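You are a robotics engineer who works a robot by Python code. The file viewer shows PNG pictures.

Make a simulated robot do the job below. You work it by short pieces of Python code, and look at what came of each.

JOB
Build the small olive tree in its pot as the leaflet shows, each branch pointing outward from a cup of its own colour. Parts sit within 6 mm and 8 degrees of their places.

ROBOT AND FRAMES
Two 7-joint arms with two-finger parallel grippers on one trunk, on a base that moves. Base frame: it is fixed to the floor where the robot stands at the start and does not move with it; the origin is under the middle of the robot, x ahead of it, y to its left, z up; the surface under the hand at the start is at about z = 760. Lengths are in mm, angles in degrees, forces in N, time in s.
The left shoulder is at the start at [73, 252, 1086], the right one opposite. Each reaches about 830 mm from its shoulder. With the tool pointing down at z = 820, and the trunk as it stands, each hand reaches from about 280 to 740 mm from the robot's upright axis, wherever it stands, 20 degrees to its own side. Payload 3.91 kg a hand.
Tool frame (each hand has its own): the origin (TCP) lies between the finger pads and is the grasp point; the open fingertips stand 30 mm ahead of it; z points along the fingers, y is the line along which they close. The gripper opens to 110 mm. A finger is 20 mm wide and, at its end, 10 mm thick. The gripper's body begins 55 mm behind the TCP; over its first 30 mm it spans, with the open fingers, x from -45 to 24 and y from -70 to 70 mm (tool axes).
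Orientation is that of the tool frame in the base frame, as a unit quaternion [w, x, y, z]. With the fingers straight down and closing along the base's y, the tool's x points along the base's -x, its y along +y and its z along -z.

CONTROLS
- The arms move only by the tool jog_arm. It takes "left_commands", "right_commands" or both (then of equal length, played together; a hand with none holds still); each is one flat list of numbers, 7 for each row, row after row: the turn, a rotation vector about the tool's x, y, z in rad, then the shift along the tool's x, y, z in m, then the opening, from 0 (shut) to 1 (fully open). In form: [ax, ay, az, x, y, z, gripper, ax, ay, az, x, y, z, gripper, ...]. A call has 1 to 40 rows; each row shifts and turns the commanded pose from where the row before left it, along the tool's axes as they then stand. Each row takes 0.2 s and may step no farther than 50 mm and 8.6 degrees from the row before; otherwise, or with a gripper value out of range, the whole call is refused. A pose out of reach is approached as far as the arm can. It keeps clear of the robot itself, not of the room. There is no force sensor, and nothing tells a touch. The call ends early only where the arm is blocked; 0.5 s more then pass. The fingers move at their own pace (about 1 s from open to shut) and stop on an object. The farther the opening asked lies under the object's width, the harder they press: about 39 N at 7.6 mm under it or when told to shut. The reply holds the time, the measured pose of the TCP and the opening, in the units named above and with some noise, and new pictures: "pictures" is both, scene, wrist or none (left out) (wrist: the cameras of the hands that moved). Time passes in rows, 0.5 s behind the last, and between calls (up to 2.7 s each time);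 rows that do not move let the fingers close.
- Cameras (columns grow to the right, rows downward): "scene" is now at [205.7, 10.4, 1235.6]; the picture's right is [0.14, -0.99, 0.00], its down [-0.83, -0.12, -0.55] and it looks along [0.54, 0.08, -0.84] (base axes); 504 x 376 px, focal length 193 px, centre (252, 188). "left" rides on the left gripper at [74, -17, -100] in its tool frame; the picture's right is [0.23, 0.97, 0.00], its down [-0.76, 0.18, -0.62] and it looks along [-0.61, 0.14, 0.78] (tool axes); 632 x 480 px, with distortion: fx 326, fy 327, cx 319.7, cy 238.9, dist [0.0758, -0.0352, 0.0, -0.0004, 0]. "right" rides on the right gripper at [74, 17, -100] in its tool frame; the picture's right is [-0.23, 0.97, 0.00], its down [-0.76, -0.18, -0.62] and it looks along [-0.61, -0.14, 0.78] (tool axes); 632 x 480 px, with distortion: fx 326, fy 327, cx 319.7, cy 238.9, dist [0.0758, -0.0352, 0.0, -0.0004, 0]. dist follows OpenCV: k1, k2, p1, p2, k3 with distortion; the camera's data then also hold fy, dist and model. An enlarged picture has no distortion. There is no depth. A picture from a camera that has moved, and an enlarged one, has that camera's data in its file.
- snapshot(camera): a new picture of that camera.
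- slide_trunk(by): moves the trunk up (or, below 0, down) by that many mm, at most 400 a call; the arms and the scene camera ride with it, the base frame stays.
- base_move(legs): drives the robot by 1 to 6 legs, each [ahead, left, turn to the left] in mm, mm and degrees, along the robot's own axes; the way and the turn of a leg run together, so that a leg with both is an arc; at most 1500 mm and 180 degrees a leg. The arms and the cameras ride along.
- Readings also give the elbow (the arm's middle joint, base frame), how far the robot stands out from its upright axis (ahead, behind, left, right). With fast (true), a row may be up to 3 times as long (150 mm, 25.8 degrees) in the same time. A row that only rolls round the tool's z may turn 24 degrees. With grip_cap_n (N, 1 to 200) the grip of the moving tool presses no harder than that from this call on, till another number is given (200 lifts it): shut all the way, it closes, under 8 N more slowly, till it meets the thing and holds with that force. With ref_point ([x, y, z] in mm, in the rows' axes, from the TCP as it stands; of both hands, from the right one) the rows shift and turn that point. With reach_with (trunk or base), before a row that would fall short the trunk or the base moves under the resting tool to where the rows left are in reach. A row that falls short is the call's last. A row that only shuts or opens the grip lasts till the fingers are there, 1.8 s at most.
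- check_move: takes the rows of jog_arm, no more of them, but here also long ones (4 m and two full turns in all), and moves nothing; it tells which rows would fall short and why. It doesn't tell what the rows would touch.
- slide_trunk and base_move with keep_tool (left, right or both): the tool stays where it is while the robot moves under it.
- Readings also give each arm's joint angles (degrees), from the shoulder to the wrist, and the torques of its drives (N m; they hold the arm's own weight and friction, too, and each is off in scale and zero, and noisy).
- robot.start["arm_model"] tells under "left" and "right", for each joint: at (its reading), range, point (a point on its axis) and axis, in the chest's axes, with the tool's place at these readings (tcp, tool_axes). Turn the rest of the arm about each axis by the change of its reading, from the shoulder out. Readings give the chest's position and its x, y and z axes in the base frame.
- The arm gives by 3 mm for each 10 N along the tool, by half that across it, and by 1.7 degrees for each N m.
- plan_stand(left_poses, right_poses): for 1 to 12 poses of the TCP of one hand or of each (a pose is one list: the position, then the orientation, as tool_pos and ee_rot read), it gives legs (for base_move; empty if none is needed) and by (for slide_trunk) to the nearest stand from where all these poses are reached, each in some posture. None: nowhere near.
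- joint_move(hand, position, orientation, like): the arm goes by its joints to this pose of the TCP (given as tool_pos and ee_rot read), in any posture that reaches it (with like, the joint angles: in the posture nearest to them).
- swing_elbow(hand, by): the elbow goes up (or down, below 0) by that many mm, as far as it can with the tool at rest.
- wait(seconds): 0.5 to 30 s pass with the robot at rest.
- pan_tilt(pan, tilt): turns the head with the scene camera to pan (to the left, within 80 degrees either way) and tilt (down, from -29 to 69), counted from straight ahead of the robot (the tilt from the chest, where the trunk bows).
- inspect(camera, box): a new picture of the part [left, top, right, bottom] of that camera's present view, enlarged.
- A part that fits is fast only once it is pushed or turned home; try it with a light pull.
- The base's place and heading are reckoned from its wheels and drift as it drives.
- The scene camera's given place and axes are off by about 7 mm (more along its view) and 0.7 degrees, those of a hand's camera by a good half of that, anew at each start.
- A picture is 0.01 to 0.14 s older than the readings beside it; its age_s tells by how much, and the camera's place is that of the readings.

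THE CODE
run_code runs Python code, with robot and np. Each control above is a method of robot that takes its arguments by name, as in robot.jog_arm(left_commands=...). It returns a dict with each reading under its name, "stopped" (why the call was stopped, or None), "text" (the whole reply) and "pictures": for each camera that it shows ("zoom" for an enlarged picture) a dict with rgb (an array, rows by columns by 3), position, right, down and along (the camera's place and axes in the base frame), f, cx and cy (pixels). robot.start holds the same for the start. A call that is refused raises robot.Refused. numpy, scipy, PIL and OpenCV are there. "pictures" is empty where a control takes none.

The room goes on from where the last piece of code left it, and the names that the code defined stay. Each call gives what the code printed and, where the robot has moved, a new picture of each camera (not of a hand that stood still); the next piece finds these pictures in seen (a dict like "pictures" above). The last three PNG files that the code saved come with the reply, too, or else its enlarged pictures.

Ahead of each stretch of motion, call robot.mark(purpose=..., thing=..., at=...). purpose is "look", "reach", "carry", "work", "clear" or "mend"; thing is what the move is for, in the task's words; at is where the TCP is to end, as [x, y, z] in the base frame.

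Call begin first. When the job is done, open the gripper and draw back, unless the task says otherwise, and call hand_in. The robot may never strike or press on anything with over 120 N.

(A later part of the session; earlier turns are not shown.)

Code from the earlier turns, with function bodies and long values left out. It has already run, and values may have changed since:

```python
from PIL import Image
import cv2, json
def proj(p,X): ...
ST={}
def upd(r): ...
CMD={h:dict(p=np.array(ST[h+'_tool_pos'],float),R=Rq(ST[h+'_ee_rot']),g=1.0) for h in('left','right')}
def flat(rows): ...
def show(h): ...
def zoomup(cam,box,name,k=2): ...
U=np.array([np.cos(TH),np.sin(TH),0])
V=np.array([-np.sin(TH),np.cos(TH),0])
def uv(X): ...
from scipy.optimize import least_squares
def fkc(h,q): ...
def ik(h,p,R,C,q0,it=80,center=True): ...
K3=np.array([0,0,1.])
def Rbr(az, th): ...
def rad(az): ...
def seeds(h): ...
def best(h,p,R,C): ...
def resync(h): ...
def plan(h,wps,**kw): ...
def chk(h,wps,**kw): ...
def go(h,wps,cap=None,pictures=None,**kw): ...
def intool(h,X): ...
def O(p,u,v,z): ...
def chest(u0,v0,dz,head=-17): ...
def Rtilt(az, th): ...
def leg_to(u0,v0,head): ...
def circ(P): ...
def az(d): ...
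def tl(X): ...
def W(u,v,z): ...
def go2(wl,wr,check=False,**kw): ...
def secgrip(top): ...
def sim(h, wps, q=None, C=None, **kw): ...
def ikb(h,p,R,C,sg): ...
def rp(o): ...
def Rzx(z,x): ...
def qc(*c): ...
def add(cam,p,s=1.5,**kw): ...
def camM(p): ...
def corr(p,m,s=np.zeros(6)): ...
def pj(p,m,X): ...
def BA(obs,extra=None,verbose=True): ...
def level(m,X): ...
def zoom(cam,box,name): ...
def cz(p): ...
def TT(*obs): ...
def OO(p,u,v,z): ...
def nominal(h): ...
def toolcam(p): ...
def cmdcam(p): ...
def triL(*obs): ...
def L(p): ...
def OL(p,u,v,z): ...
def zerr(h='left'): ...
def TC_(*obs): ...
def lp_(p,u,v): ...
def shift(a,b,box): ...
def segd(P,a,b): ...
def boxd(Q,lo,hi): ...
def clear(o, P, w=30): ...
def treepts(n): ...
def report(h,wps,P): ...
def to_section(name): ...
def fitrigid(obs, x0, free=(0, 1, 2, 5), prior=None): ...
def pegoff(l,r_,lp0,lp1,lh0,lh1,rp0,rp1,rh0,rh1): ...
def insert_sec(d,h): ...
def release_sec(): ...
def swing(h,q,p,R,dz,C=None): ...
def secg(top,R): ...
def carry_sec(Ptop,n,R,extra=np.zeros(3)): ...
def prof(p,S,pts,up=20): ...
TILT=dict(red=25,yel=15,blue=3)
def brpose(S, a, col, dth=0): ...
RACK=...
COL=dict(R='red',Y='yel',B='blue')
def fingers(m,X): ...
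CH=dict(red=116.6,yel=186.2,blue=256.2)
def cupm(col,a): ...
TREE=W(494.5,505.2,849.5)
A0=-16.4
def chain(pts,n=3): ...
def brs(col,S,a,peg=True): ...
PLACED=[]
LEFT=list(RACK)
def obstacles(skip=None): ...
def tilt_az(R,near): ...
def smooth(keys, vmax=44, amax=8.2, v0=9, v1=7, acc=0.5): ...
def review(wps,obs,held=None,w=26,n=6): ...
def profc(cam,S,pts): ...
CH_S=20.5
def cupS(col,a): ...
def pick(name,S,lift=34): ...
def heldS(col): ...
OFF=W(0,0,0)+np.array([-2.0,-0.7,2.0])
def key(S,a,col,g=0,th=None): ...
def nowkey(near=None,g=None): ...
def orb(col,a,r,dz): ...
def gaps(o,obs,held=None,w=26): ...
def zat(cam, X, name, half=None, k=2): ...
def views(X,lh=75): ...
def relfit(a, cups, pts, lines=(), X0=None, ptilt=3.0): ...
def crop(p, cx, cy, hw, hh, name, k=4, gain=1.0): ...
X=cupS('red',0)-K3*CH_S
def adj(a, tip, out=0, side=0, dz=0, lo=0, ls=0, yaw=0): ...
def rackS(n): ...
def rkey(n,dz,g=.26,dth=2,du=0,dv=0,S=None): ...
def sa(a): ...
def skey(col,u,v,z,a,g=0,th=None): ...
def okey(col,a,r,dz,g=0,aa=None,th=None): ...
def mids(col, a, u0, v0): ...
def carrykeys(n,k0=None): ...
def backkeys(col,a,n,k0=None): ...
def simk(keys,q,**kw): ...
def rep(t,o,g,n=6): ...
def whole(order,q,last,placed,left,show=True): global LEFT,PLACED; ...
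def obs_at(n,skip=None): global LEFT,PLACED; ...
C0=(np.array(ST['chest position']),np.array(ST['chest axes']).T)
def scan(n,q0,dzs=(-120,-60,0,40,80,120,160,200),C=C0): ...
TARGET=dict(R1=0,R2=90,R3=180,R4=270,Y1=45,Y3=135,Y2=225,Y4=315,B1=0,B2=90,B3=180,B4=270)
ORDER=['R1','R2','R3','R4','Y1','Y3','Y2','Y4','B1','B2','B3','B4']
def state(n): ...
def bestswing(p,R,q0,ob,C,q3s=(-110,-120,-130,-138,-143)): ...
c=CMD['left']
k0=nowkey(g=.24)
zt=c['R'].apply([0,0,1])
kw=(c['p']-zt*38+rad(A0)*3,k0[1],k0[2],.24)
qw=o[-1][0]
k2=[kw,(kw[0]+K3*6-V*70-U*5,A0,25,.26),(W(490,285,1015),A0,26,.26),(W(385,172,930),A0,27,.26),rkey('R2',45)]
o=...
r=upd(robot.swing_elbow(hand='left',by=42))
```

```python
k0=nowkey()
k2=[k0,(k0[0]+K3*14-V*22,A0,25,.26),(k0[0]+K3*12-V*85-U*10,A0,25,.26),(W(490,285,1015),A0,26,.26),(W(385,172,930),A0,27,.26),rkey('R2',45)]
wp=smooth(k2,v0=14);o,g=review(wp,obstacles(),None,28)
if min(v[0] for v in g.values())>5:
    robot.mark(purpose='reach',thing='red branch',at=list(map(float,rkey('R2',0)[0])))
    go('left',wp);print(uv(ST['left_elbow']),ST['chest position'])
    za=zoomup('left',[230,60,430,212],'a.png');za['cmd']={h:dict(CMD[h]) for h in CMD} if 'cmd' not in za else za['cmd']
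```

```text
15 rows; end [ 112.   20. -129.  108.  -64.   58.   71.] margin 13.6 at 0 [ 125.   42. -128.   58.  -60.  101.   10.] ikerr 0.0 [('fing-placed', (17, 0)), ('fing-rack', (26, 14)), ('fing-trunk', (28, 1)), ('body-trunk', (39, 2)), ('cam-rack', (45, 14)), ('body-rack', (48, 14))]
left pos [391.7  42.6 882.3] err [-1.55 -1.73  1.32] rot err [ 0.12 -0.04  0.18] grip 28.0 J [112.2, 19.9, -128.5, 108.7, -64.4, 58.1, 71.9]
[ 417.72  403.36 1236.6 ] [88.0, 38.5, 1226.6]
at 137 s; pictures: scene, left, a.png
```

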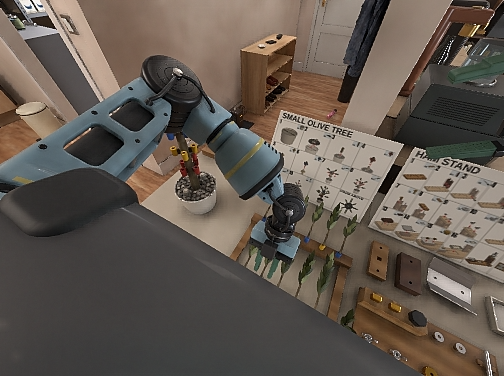

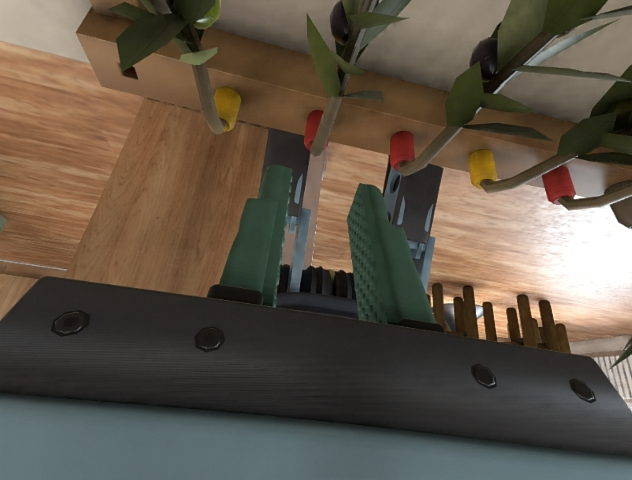

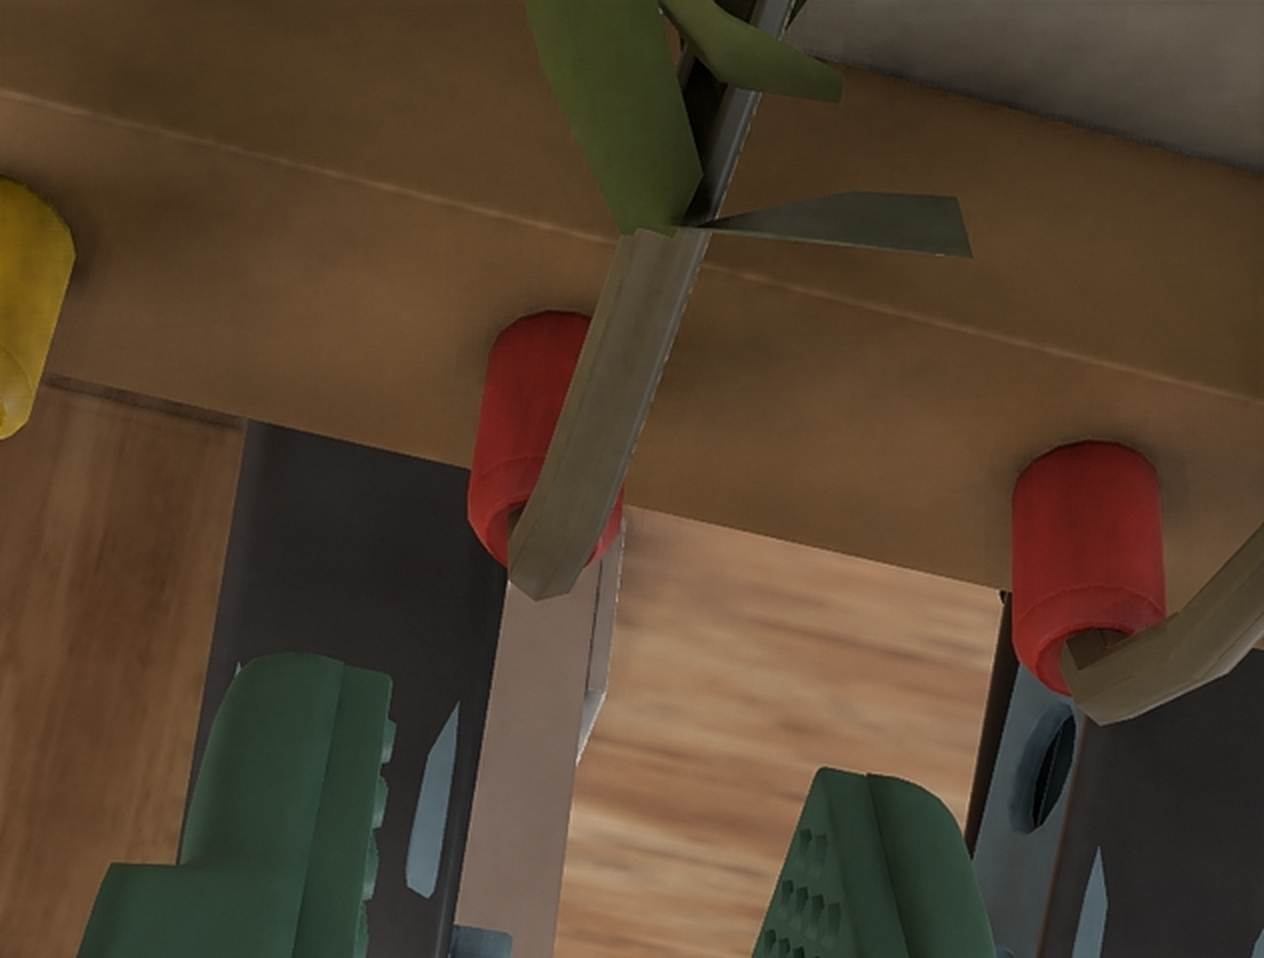

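```python
def cyl(S,r=7.2,z0=-CH_S,z1=-4.0,rt=4.6):
    t=np.radians(np.arange(0,360,10));c=np.c_[np.cos(t),np.sin(t),0*t]
    return [S+c*r+K3*z0,S+c*r+K3*z1,S+c*rt]
def over(p,cam,curves,name,gain=1.3):
    im=np.clip(np.array(Image.fromarray(p['rgb']).resize((p['rgb'].shape[1]*2,p['rgb'].shape[0]*2),Image.LANCZOS)).astype(float)*gain,0,255).astype(np.uint8)
    for c in curves:
        q=proj(cam,c)*2
        for x,y in q: cv2.circle(im,(int(round(x)),int(round(y))),2,(0,255,255),-1)
    Image.fromarray(im).save(name)
def stem(col,S,a):
    P={'red':[(0,0),(1.5,6),(19.6,13.2),(50,17)],'yel':[(0,0),(3.4,6.7),(21,14),(53,21)],'blue':[(0,0),(3.5,6.3),(44,21.5),(72,50)]}[col];P=np.array(P)
    s=np.linspace(0,3,25);r_=np.interp(s,range(4),P[:,0]);z=np.interp(s,range(4),P[:,1]);return S+r_[:,None]*rad(a)+z[:,None]*K3
cam=cmdcam(za)
over(za,cam,sum([cyl(rackS(n))+[stem(COL[n[0]],rackS(n),A0)] for n in('Y1','R2','R3')],[]),'a.png')
```

```text
at 137 s; pictures: a.png
```

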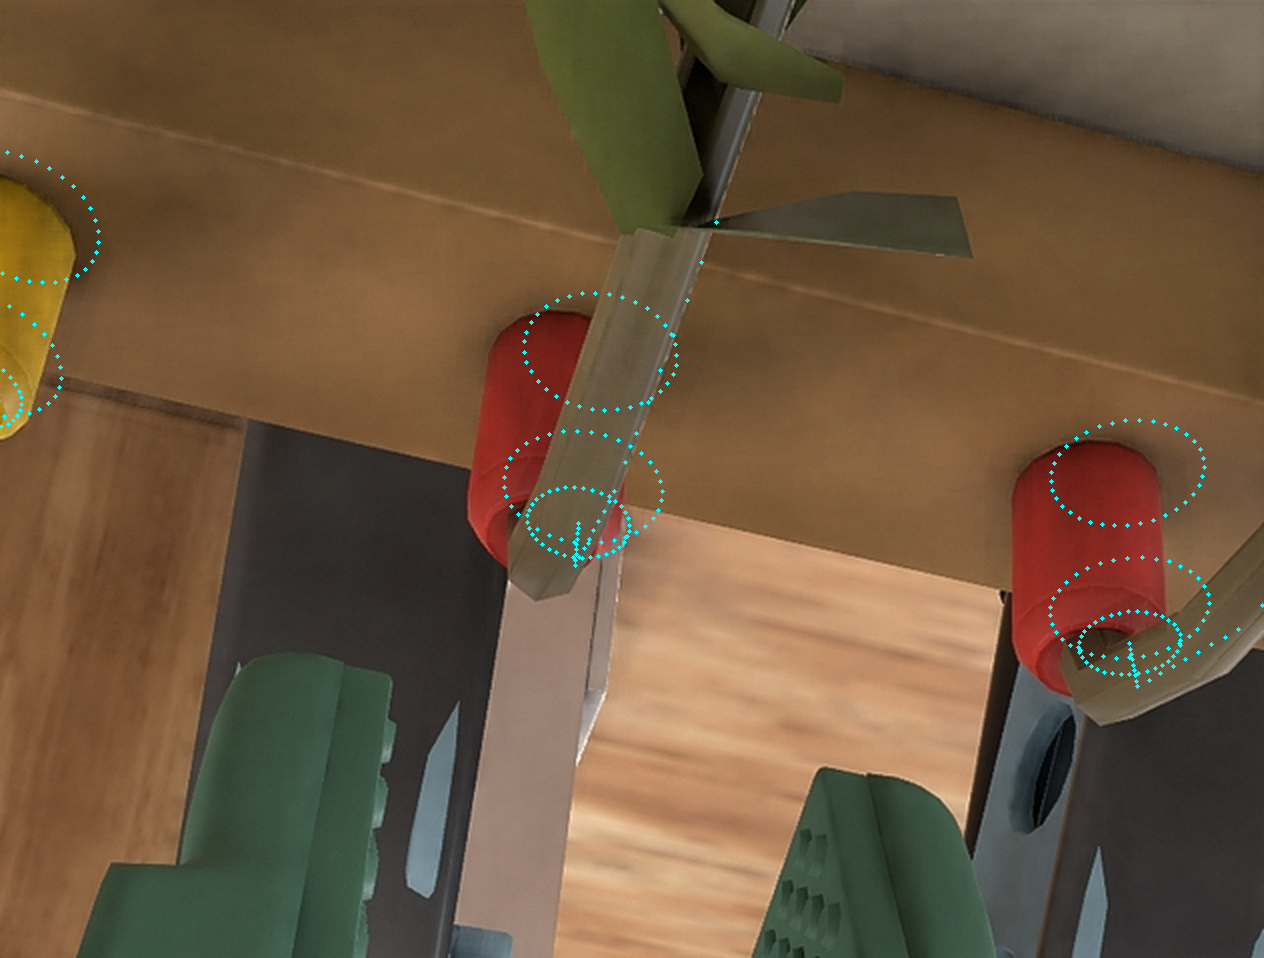

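```python
from scipy.spatial import ConvexHull
def cmask(rgb,col):
    x=cv2.GaussianBlur(np.asarray(rgb).astype(np.float32),(0,0),.8)+2;r_,g_,b_=x[...,0],x[...,1],x[...,2]
    if col=='red': return (r_/g_>2.15)&(r_>30)&(g_/b_<1.5)
    if col=='yel': return (g_/b_>3.3)&(r_/g_>1.15)&(r_/g_<1.6)&(r_>45)
    return (b_/r_>1.9)&(b_/g_>1.35)&(b_>30)
def sdist(q,P):
    h=ConvexHull(q).equations;return (P@h[:,:2].T+h[:,2]).max(1)
def edgepts(p,col,cam,X,tol=45):
    m=cmask(p['rgb'],col).astype(np.uint8);m=cv2.morphologyEx(m,cv2.MORPH_OPEN,np.ones((3,3),np.uint8))
    cs=cv2.findContours(m,cv2.RETR_EXTERNAL,cv2.CHAIN_APPROX_NONE)[0];cs=[c[:,0] for c in cs if len(c)>25]
    if not cs: return np.zeros((0,2))
    P=np.concatenate(cs).astype(float);H,Wd=m.shape
    P=P[(P[:,0]>1)&(P[:,0]<Wd-2)&(P[:,1]>1)&(P[:,1]<H-2)]
    return P[sdist(proj(cam,X),P)<tol][::2]
def rackfit(n,others,d0=(0,0,0)):
    D=[];Z={}
    for m in [n]+list(others):
        S=rackS(m)+U*d0[0]+V*d0[1]+K3*d0[2];p=zat('left',S-K3*8+OFF,'t.png',53);Z[m]=p;cam=cmdcam(p);X=np.concatenate(cyl(S));P=edgepts(p,COL[m[0]],cam,X)
        if len(P)>20: D.append((m,cam,X,P))
    def f(x,w=1):
        e=[]
        for i,(m,cam,X,P) in enumerate(D):
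            d=x[:3]+(np.r_[x[3+2*(i-1):5+2*(i-1)],0] if i else 0)
            e.append(sdist(proj(cam,X+U*d[0]+V*d[1]+K3*d[2]),P)+.5)
        return np.r_[np.concatenate(e),x[3:]*np.tile([2,5],len(D)-1),x[2]*.5]
    x=np.zeros(1+2*len(D))
    def g(x): e=f(x);return np.where(e>0,e*3,e)
    for fs in(12,5): x=least_squares(g,x,loss='cauchy',f_scale=fs).x
    x=least_squares(f,x,loss='cauchy',f_scale=1.2).x
    d=x[:3]+d0;S=rackS(n)+U*d[0]+V*d[1]+K3*d[2];print(n,'offset',d,'others',x[3:],'inliers',np.mean(np.abs(f(x))<1.5).round(2),[(m,len(P)) for m,_,_,P in D])
    p=zat('left',S+OFF+U*8,'t.png',100);cam=cmdcam(p)
    over(p,cam,sum([cyl(rackS(m)+S-rackS(n))+[stem(COL[m[0]],rackS(m)+S-rackS(n),A0)] for m in [n]+list(others)],[]),'a.png')
    import os;os.remove('t.png')
    return S,d
S,d=rackfit('R2',['Y1','R3','Y2'],(-2,3,0))
```

```text
R2 offset [-11.27   2.23  -8.03] others [ 0.93  1.76 -0.25 -3.36 -0.49 -6.39] inliers 0.34 [('R2', 310), ('Y1', 401), ('R3', 323), ('Y2', 372)]
at 137 s; pictures: a.png
```

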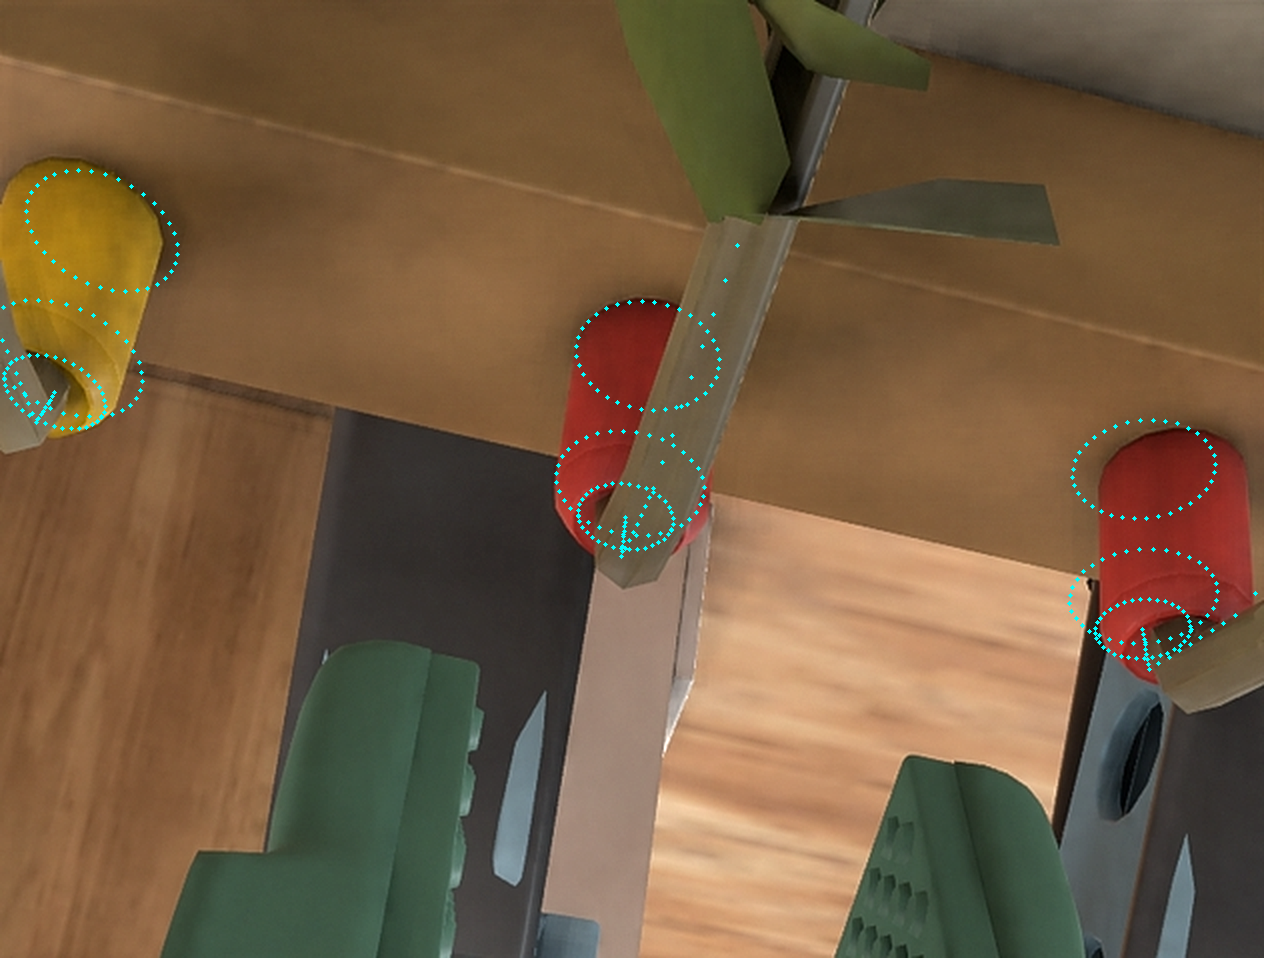

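```python
import os
SH=[7.2,-CH_S,-4.0,4.6]
def rackfit(n,others,d0=(0,0,0),shape=False,wz=6):
    D=[]
    for m in [n]+list(others):
        S=rackS(m)+U*d0[0]+V*d0[1]+K3*d0[2];p=zat('left',S-K3*8+OFF,'t.png',53);cam=cmdcam(p);X=np.concatenate(cyl(S,*SH));P=edgepts(p,COL[m[0]],cam,X)
        if len(P)>20: D.append((m,cam,S,P))
    ns=len(D)-1
    def f(x):
        e=[];sh=np.array(SH)+x[3:7]
        for i,(m,cam,S,P) in enumerate(D):
            d=x[:3]+(np.r_[x[7+2*(i-1):9+2*(i-1)],0] if i else 0)
            e.append(sdist(proj(cam,np.concatenate(cyl(S+U*d[0]+V*d[1]+K3*d[2],*sh))),P)+.5)
        return np.concatenate(e)
    def g(x,fs,asym):
        e=f(x);e=np.where(e>0,e*asym,e);e=np.sign(e)*fs*np.sqrt(np.log1p((e/fs)**2))
        return np.r_[e,x[7:]*np.tile([20,40],ns),x[2]*wz,x[3:7]*(4 if shape else 300)]
    x=np.zeros(7+2*ns)
    for fs,asym in((10,3),(4,2),(1.2,1)): x=least_squares(g,x,args=(fs,asym)).x
    d=x[:3]+d0;S=rackS(n)+U*d[0]+V*d[1]+K3*d[2];sh=np.array(SH)+x[3:7];print(n,'offset',d,'shape',sh,'others',x[7:],'inliers',np.mean(np.abs(f(x))<1.5).round(2))
    p=zat('left',S+OFF+U*8,'t.png',110);cam=cmdcam(p)
    over(p,cam,sum([cyl(rackS(m)+S-rackS(n),*sh)+[stem(COL[m[0]],rackS(m)+S-rackS(n),A0)] for m in [n]+list(others)],[]),'a.png')
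    os.remove('t.png');return S,d,sh
S,d,sh=rackfit('R2',['Y1','R3','Y2'],(-2,3,0),True,1)
```

```text
R2 offset [-2.48  3.14  1.  ] shape [  6.89 -20.52  -3.73   4.89] others [ 0.15 -0.   -0.16 -0.05 -0.31  0.02] inliers 0.33
at 137 s; pictures: a.png
```

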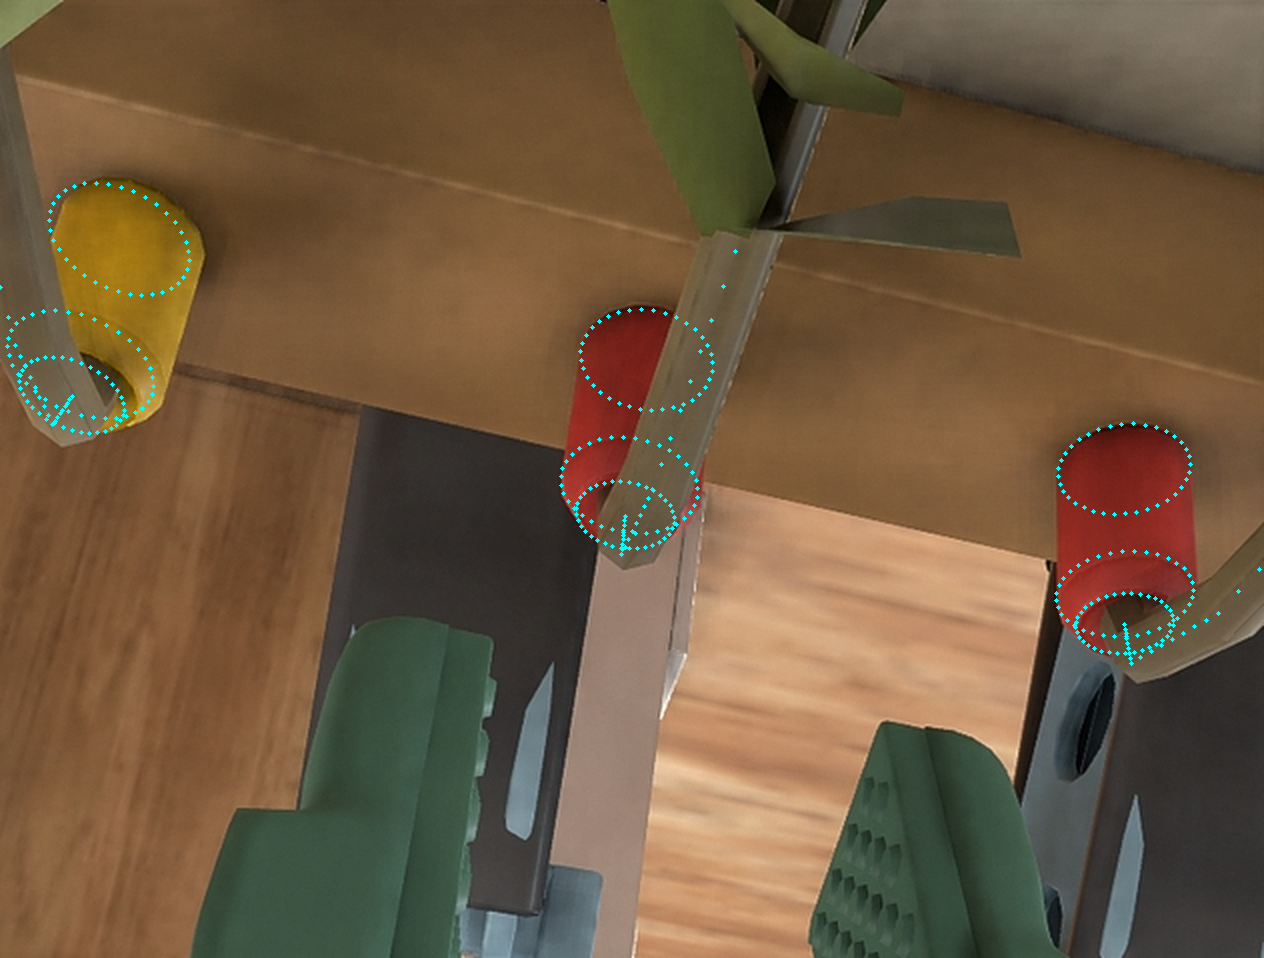

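```python
for i,n in enumerate(['R1','Y1','R2','R3','Y2','R4']): RACK[n]=(324.7+1.0*i,262.2-52.8*i)
for i,n in enumerate(['B1','Y3','B2','B3','Y4','B4']): RACK[n]=(527.0+.8*i,240.8-52.8*i)
SH=[7.0,-20.5,-3.8,4.9]
S,d,sh=rackfit('R2',['Y1','R3','Y2'],(-2.4,2.5,1),True,1);print(uv(S))
```

```text
R2 offset [-2.86  2.61  0.61] shape [  6.78 -20.78  -3.58   4.91] others [ 0.4  -0.02 -0.07 -0.04 -0.22  0.01] inliers 0.38
[325.14 160.21 807.61]
at 137 s; pictures: a.png
```

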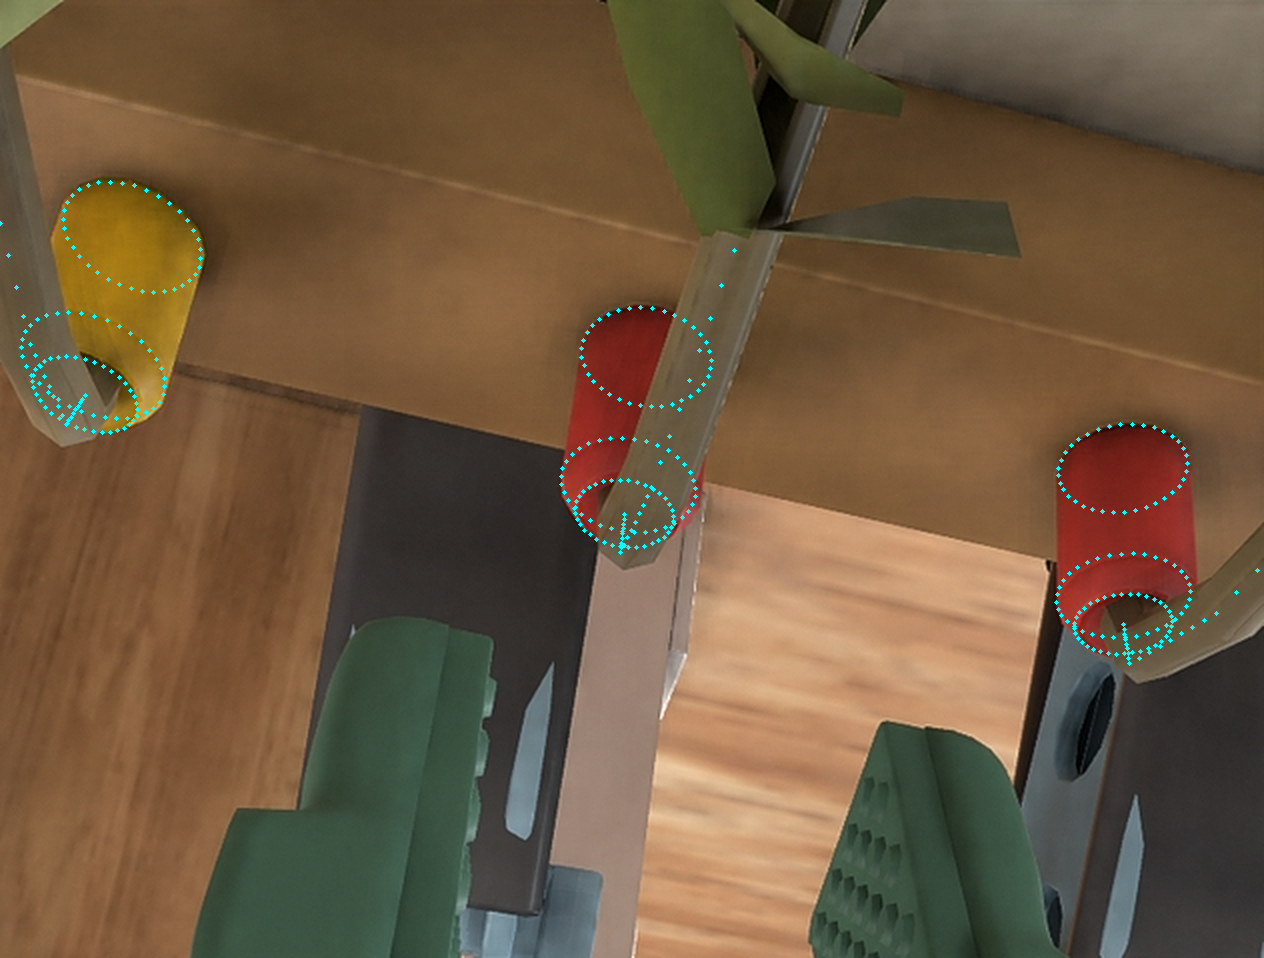

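```python
S=S-V*0.4;RS={'R2':S}
def pick(name,S,lift=34,dth=2):
    col=COL[name[0]];gp,gR=brpose(S,A0,col,dth);c=CMD['left']
    h=c['p'][2]-gp[2]
    go('left',[dict(p=gp+K3*max(h-22,16),R=gR,step=12),dict(p=gp,step=8,g=.2),dict(g=0)])
    za=zoomup('left',[250,90,410,250],'a.png')
    robot.mark(purpose='carry',thing=f'{col} branch'.replace('yel ','yellow '),at=list(map(float,brpose(cupS(col,TARGET[name]),A0+TARGET[name],col)[0])))
    go('left',[dict(p=gp+K3*6,step=3),dict(p=gp+K3*lift,step=9.5)])
    LEFT.remove(name);return za
def testcarry(n,keys,q=None,S=None,n_=7):
    col=COL[n[0]];a=TARGET[n];ob=obs_at(n,n)
    o=simk(keys,ST['left_joint angles'] if q is None else q);o2=simk([keys[-1],okey(col,a,29,0)],o[-1][0])
    rep('carry',o,gaps(o[:-3],ob,heldS(col),6),n_);rep(' last',o[-3:],gaps(o[-3:],ob,heldS(col),6),4);rep(' seat',o2,gaps(o2,ob,None,28),5);return o2[-1][0]
zc=TREE[2]+CH['red']+CH_S+32
keys=[rkey('R2',34,0,S=S),rkey('R2',80,0,dth=1,dv=10,S=S),skey('red',340,300,975,38),skey('red',366,460,1020,80),skey('red',420,562,1022,90),okey('red',90,52,33),okey('red',90,29,32)]
q=testcarry('R2',keys)
```

```text
carry 20 end [ 150   74 -147   82  -51   78   87] elb [ 192  629 1277] mg 0.0 ik 0.0 held-rack:3@0 cam-trunk:7@9 held-trunk:8@9 body-trunk:9@12 fing-rack:34@0 cam-rack:43@0 fing-trunk:45@16
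 last 3 end [ 150   74 -147   82  -51   78   87] elb [ 192  629 1277] mg 0.1 ik 0.0 held-trunk:4@2 fing-trunk:14@2 body-trunk:27@2 held-placed:29@2
 seat 3 end [ 145   74 -147   82  -50   74   84] elb [ 198  628 1270] mg 0.0 ik 0.0 fing-trunk:13@0 body-trunk:14@2 fing-placed:38@2 body-placed:79@2 wrist-trunk:80@2
at 137 s; pictures: none, as the robot has not moved
```

```python
keys=[rkey('R2',34,0,S=S),rkey('R2',80,0,dth=1,dv=8,S=S),skey('red',330,285,975,42),skey('red',345,450,1020,84),skey('red',405,572,1022,90),okey('red',90,60,33),okey('red',90,29,32)]
q=testcarry('R2',keys)
c0=dict(CMD['left']);print(robot.check_move(left_commands=flat(plan('left',[dict(p=keys[0][0],R=Rbr(*keys[0][1:3]))]+smooth(keys))[0]))['text'])
```

```text
carry 22 end [ 150   74 -147   82  -51   78   87] elb [ 192  629 1277] mg 0.0 ik 0.0 held-rack:4@0 held-trunk:27@9 cam-trunk:29@9 body-trunk:31@12 fing-rack:34@0 cam-rack:43@0 body-rack:50@0
 last 3 end [ 150   74 -147   82  -51   78   87] elb [ 192  629 1277] mg 0.2 ik 0.0 held-trunk:4@2 fing-trunk:14@2 body-trunk:27@2 held-placed:29@2
 seat 3 end [ 145   74 -147   82  -50   74   84] elb [ 198  628 1270] mg 0.0 ik 0.0 fing-trunk:13@0 body-trunk:14@2 fing-placed:38@2 body-placed:79@2 wrist-trunk:80@2
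every row is in reach
at 137 s; pictures: scene
```

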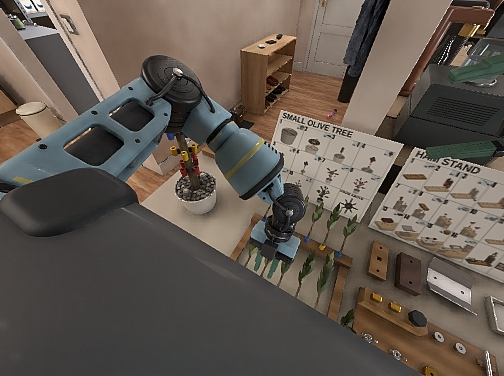

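```python
zg=pick('R2',S)
zl=zoomup('left',[250,90,410,250],'b.png')
```

```text
left pos [390.5  47.1 837.3] err [-0.94 -0.72  0.71] rot err [0.06 0.33 0.2 ] grip 5.0 J [105.0, 19.9, -128.4, 104.5, -69.6, 57.5, 71.3]
left pos [391.   45.4 873. ] err [-0.44 -2.42  2.41] rot err [0.06 0.33 0.2 ] grip 5.0 J [108.8, 21.4, -126.4, 108.1, -67.5, 59.8, 72.7]
at 141 s; pictures: scene, left, a.png, b.png
```

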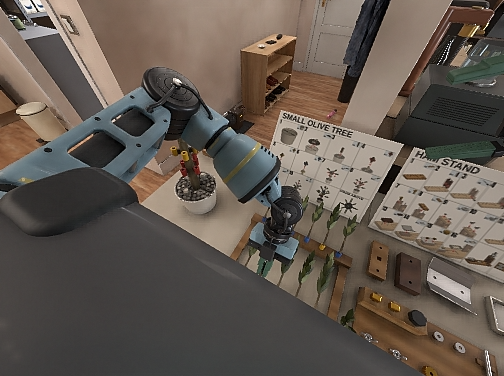

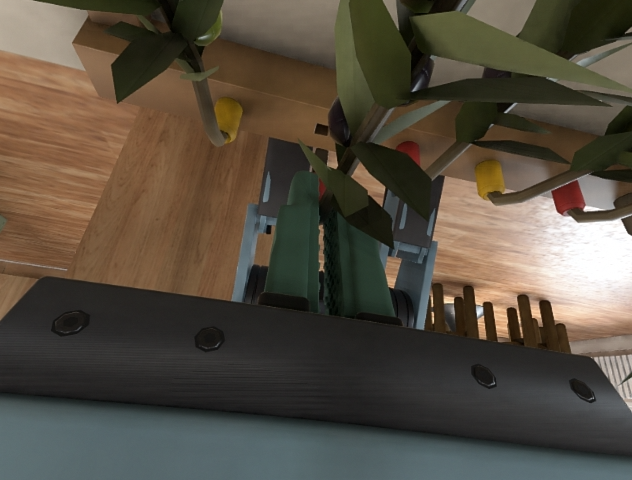

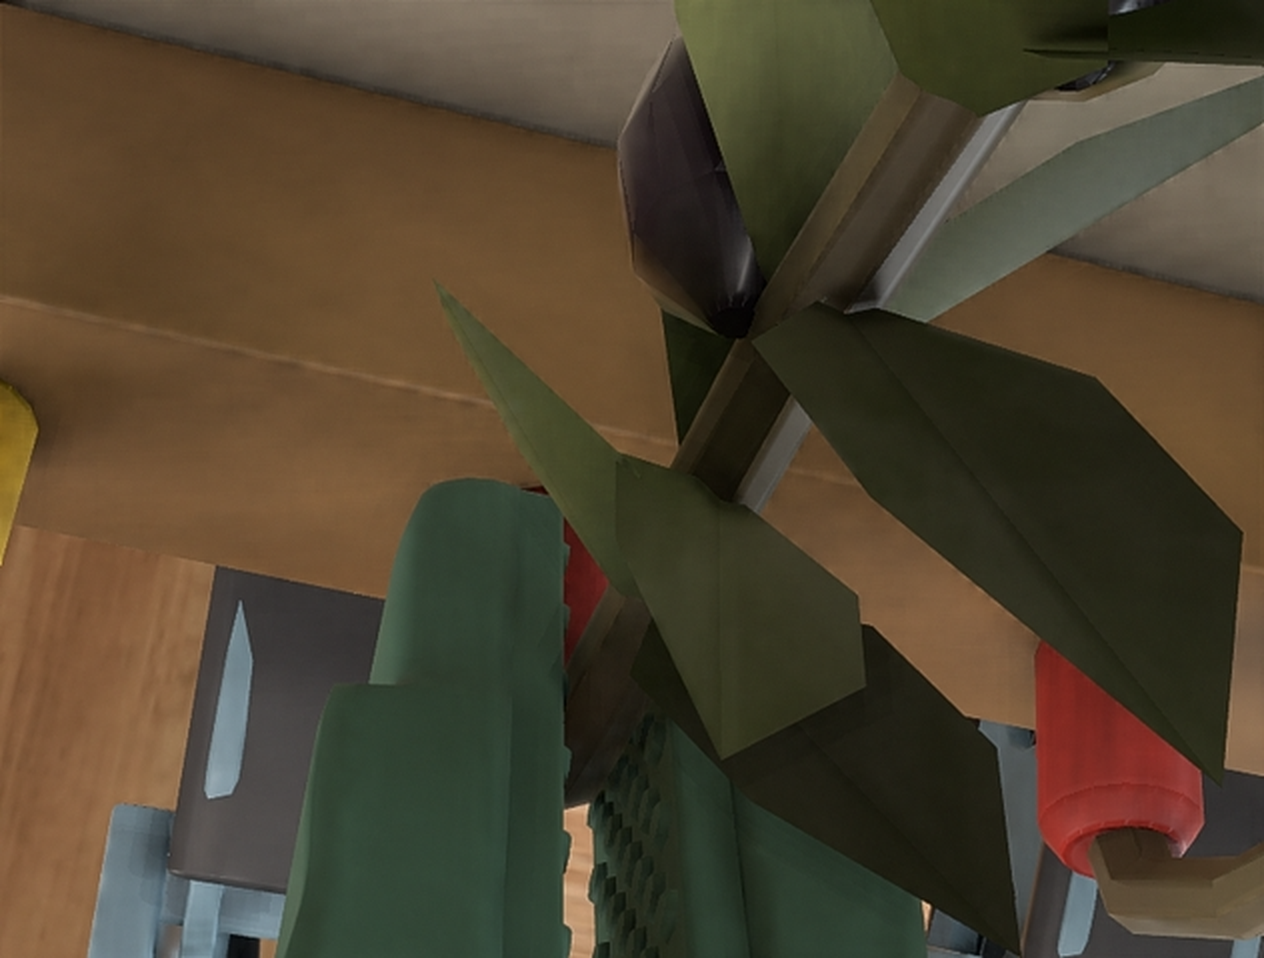

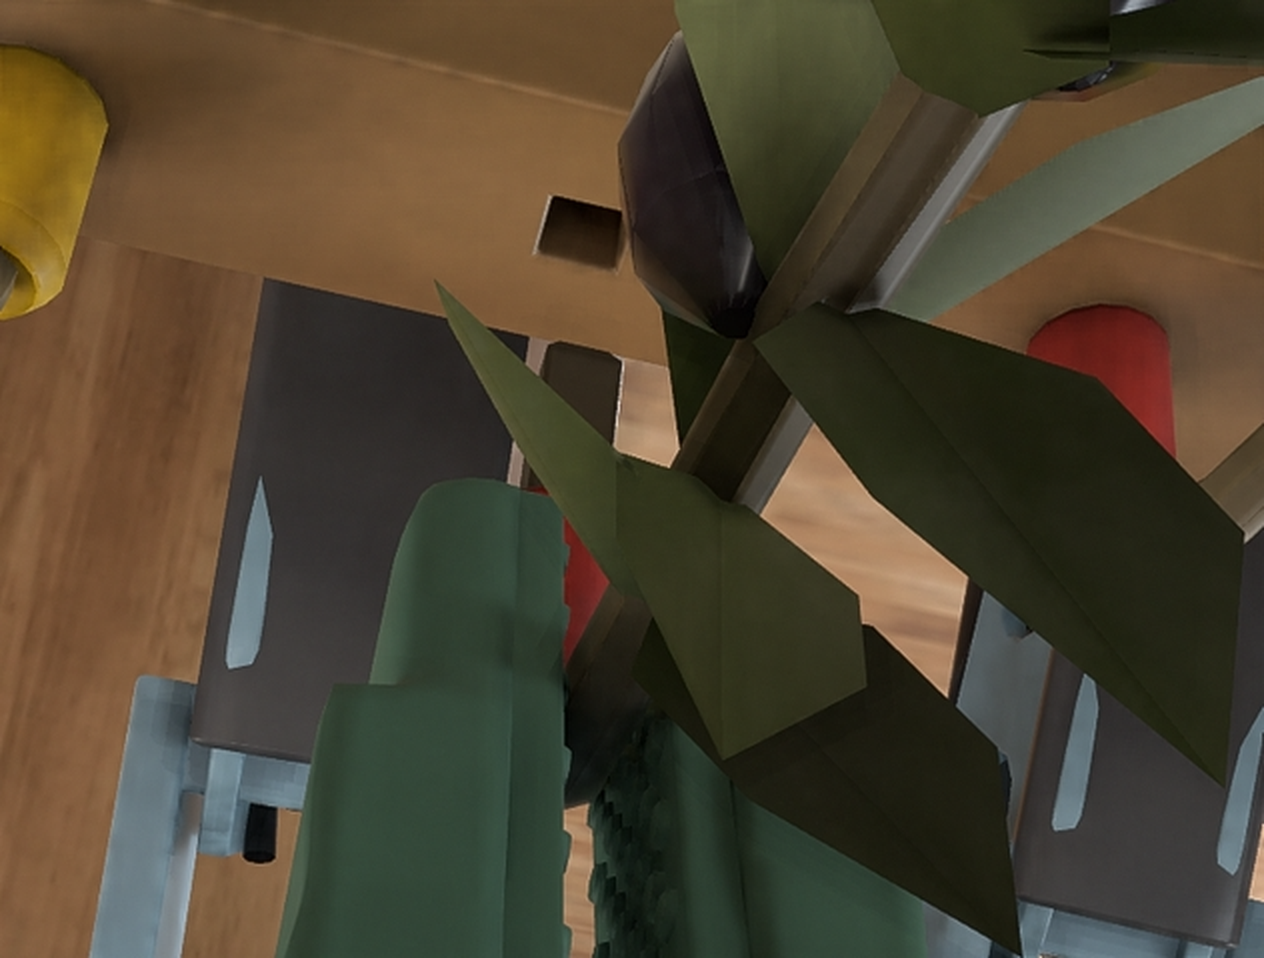

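```python
HOLE={'R2':(zl,qc((551,196),(621,208),(616,270),(535,254)))}
keys[0]=nowkey();wp=smooth(keys)
go('left',wp);print(uv(ST['left_elbow']),ST['chest position'])
NOWAZ=A0+90
X=cupS('red',90)-K3*CH_S
va=(zoomup('left',[250,90,410,250],'a.png'),zat('scene',X+K3*12,'b.png'),zat('right',X+K3*12,'c.png'))
```

```text
left pos [ 636.6  399.  1047.8] err [-3.84 -0.86  1.01] rot err [ 0.24 -0.15  0.11] grip 5.0 J [127.5, 79.4, -116.1, 83.2, -60.7, 84.3, 91.8]
[ 183.45  636.76 1240.4 ] [87.7, 38.0, 1226.5]
at 145 s; pictures: scene, left, a.png, b.png, c.png
```

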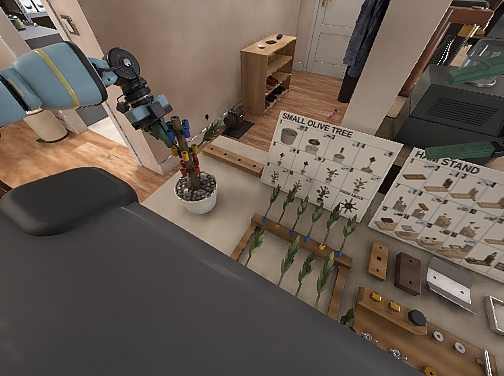

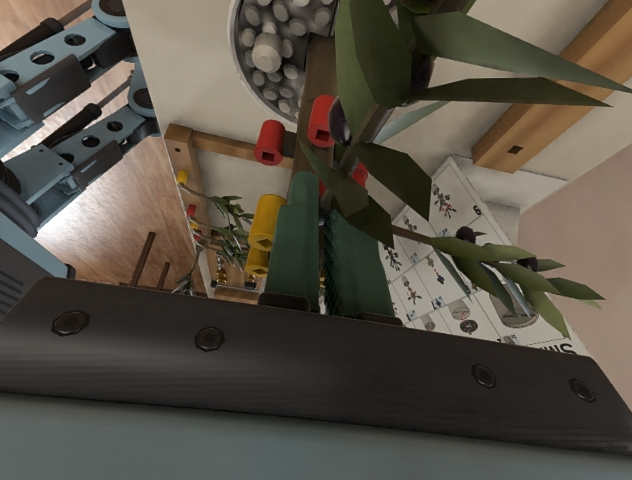

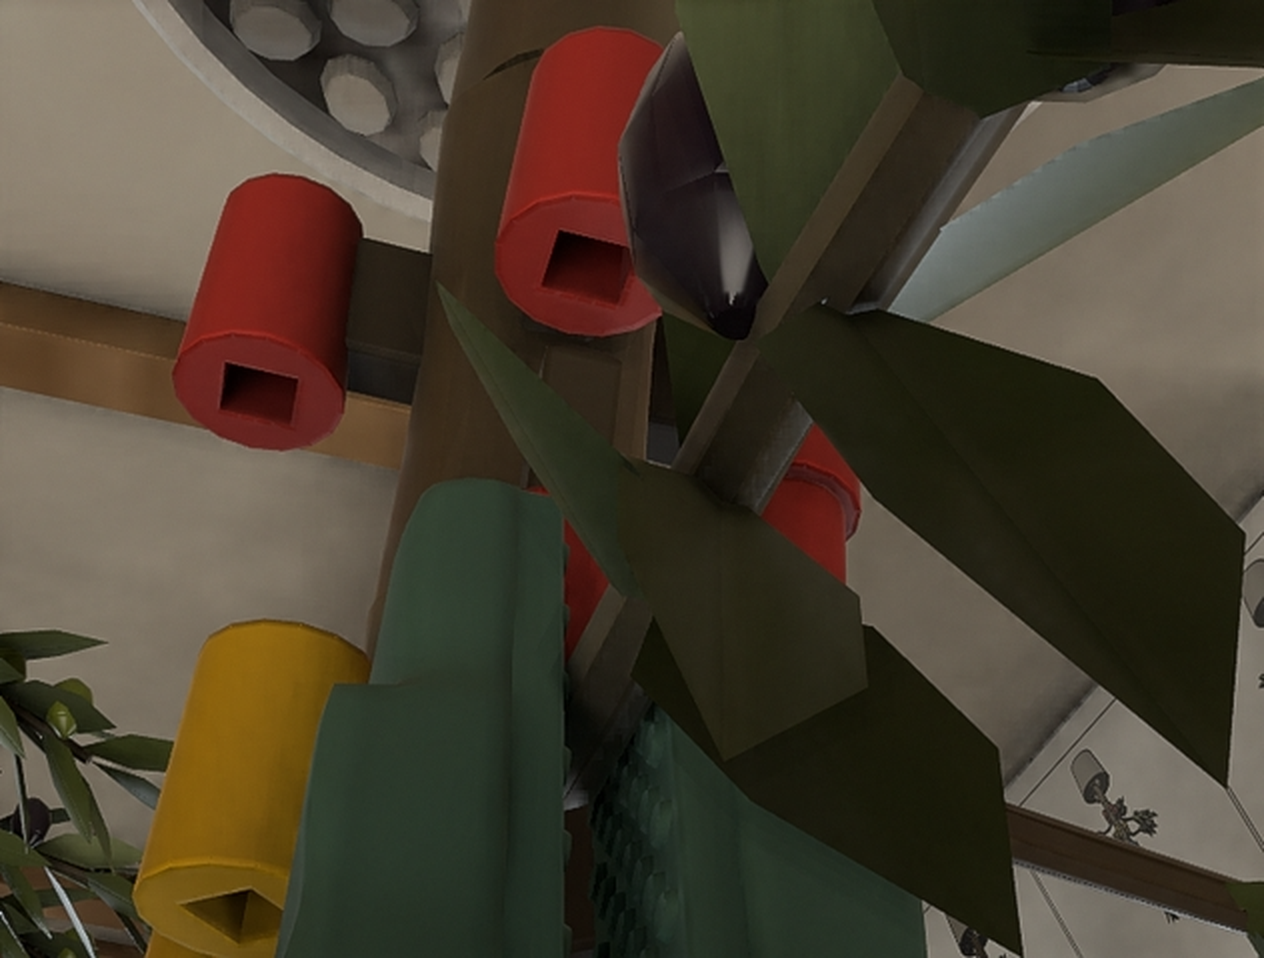

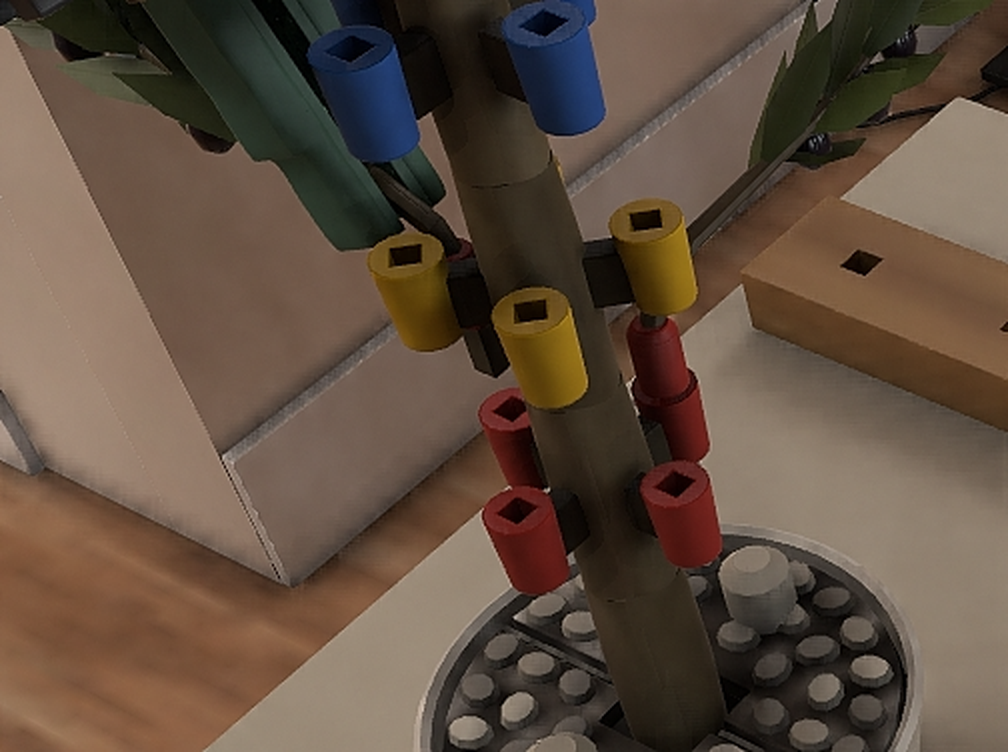

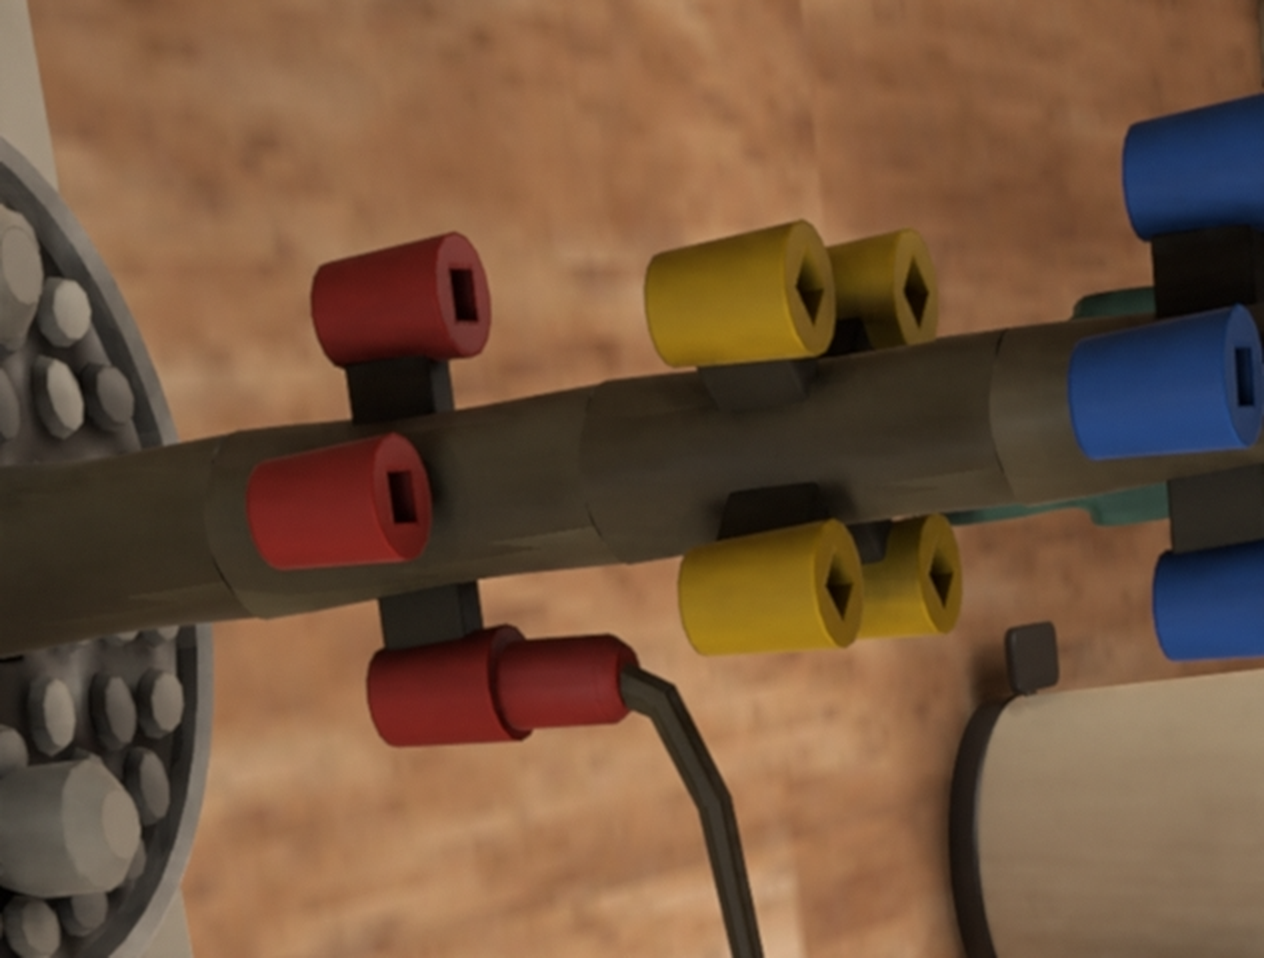

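```python
crop(zl,580,400,80,80,'a.png',6,2.2);crop(va[0],590,300,100,100,'b.png',5,2.2);crop(va[1],500,370,70,70,'c.png',7,2.2)
```

```text
at 145 s; pictures: a.png, b.png, c.png
```

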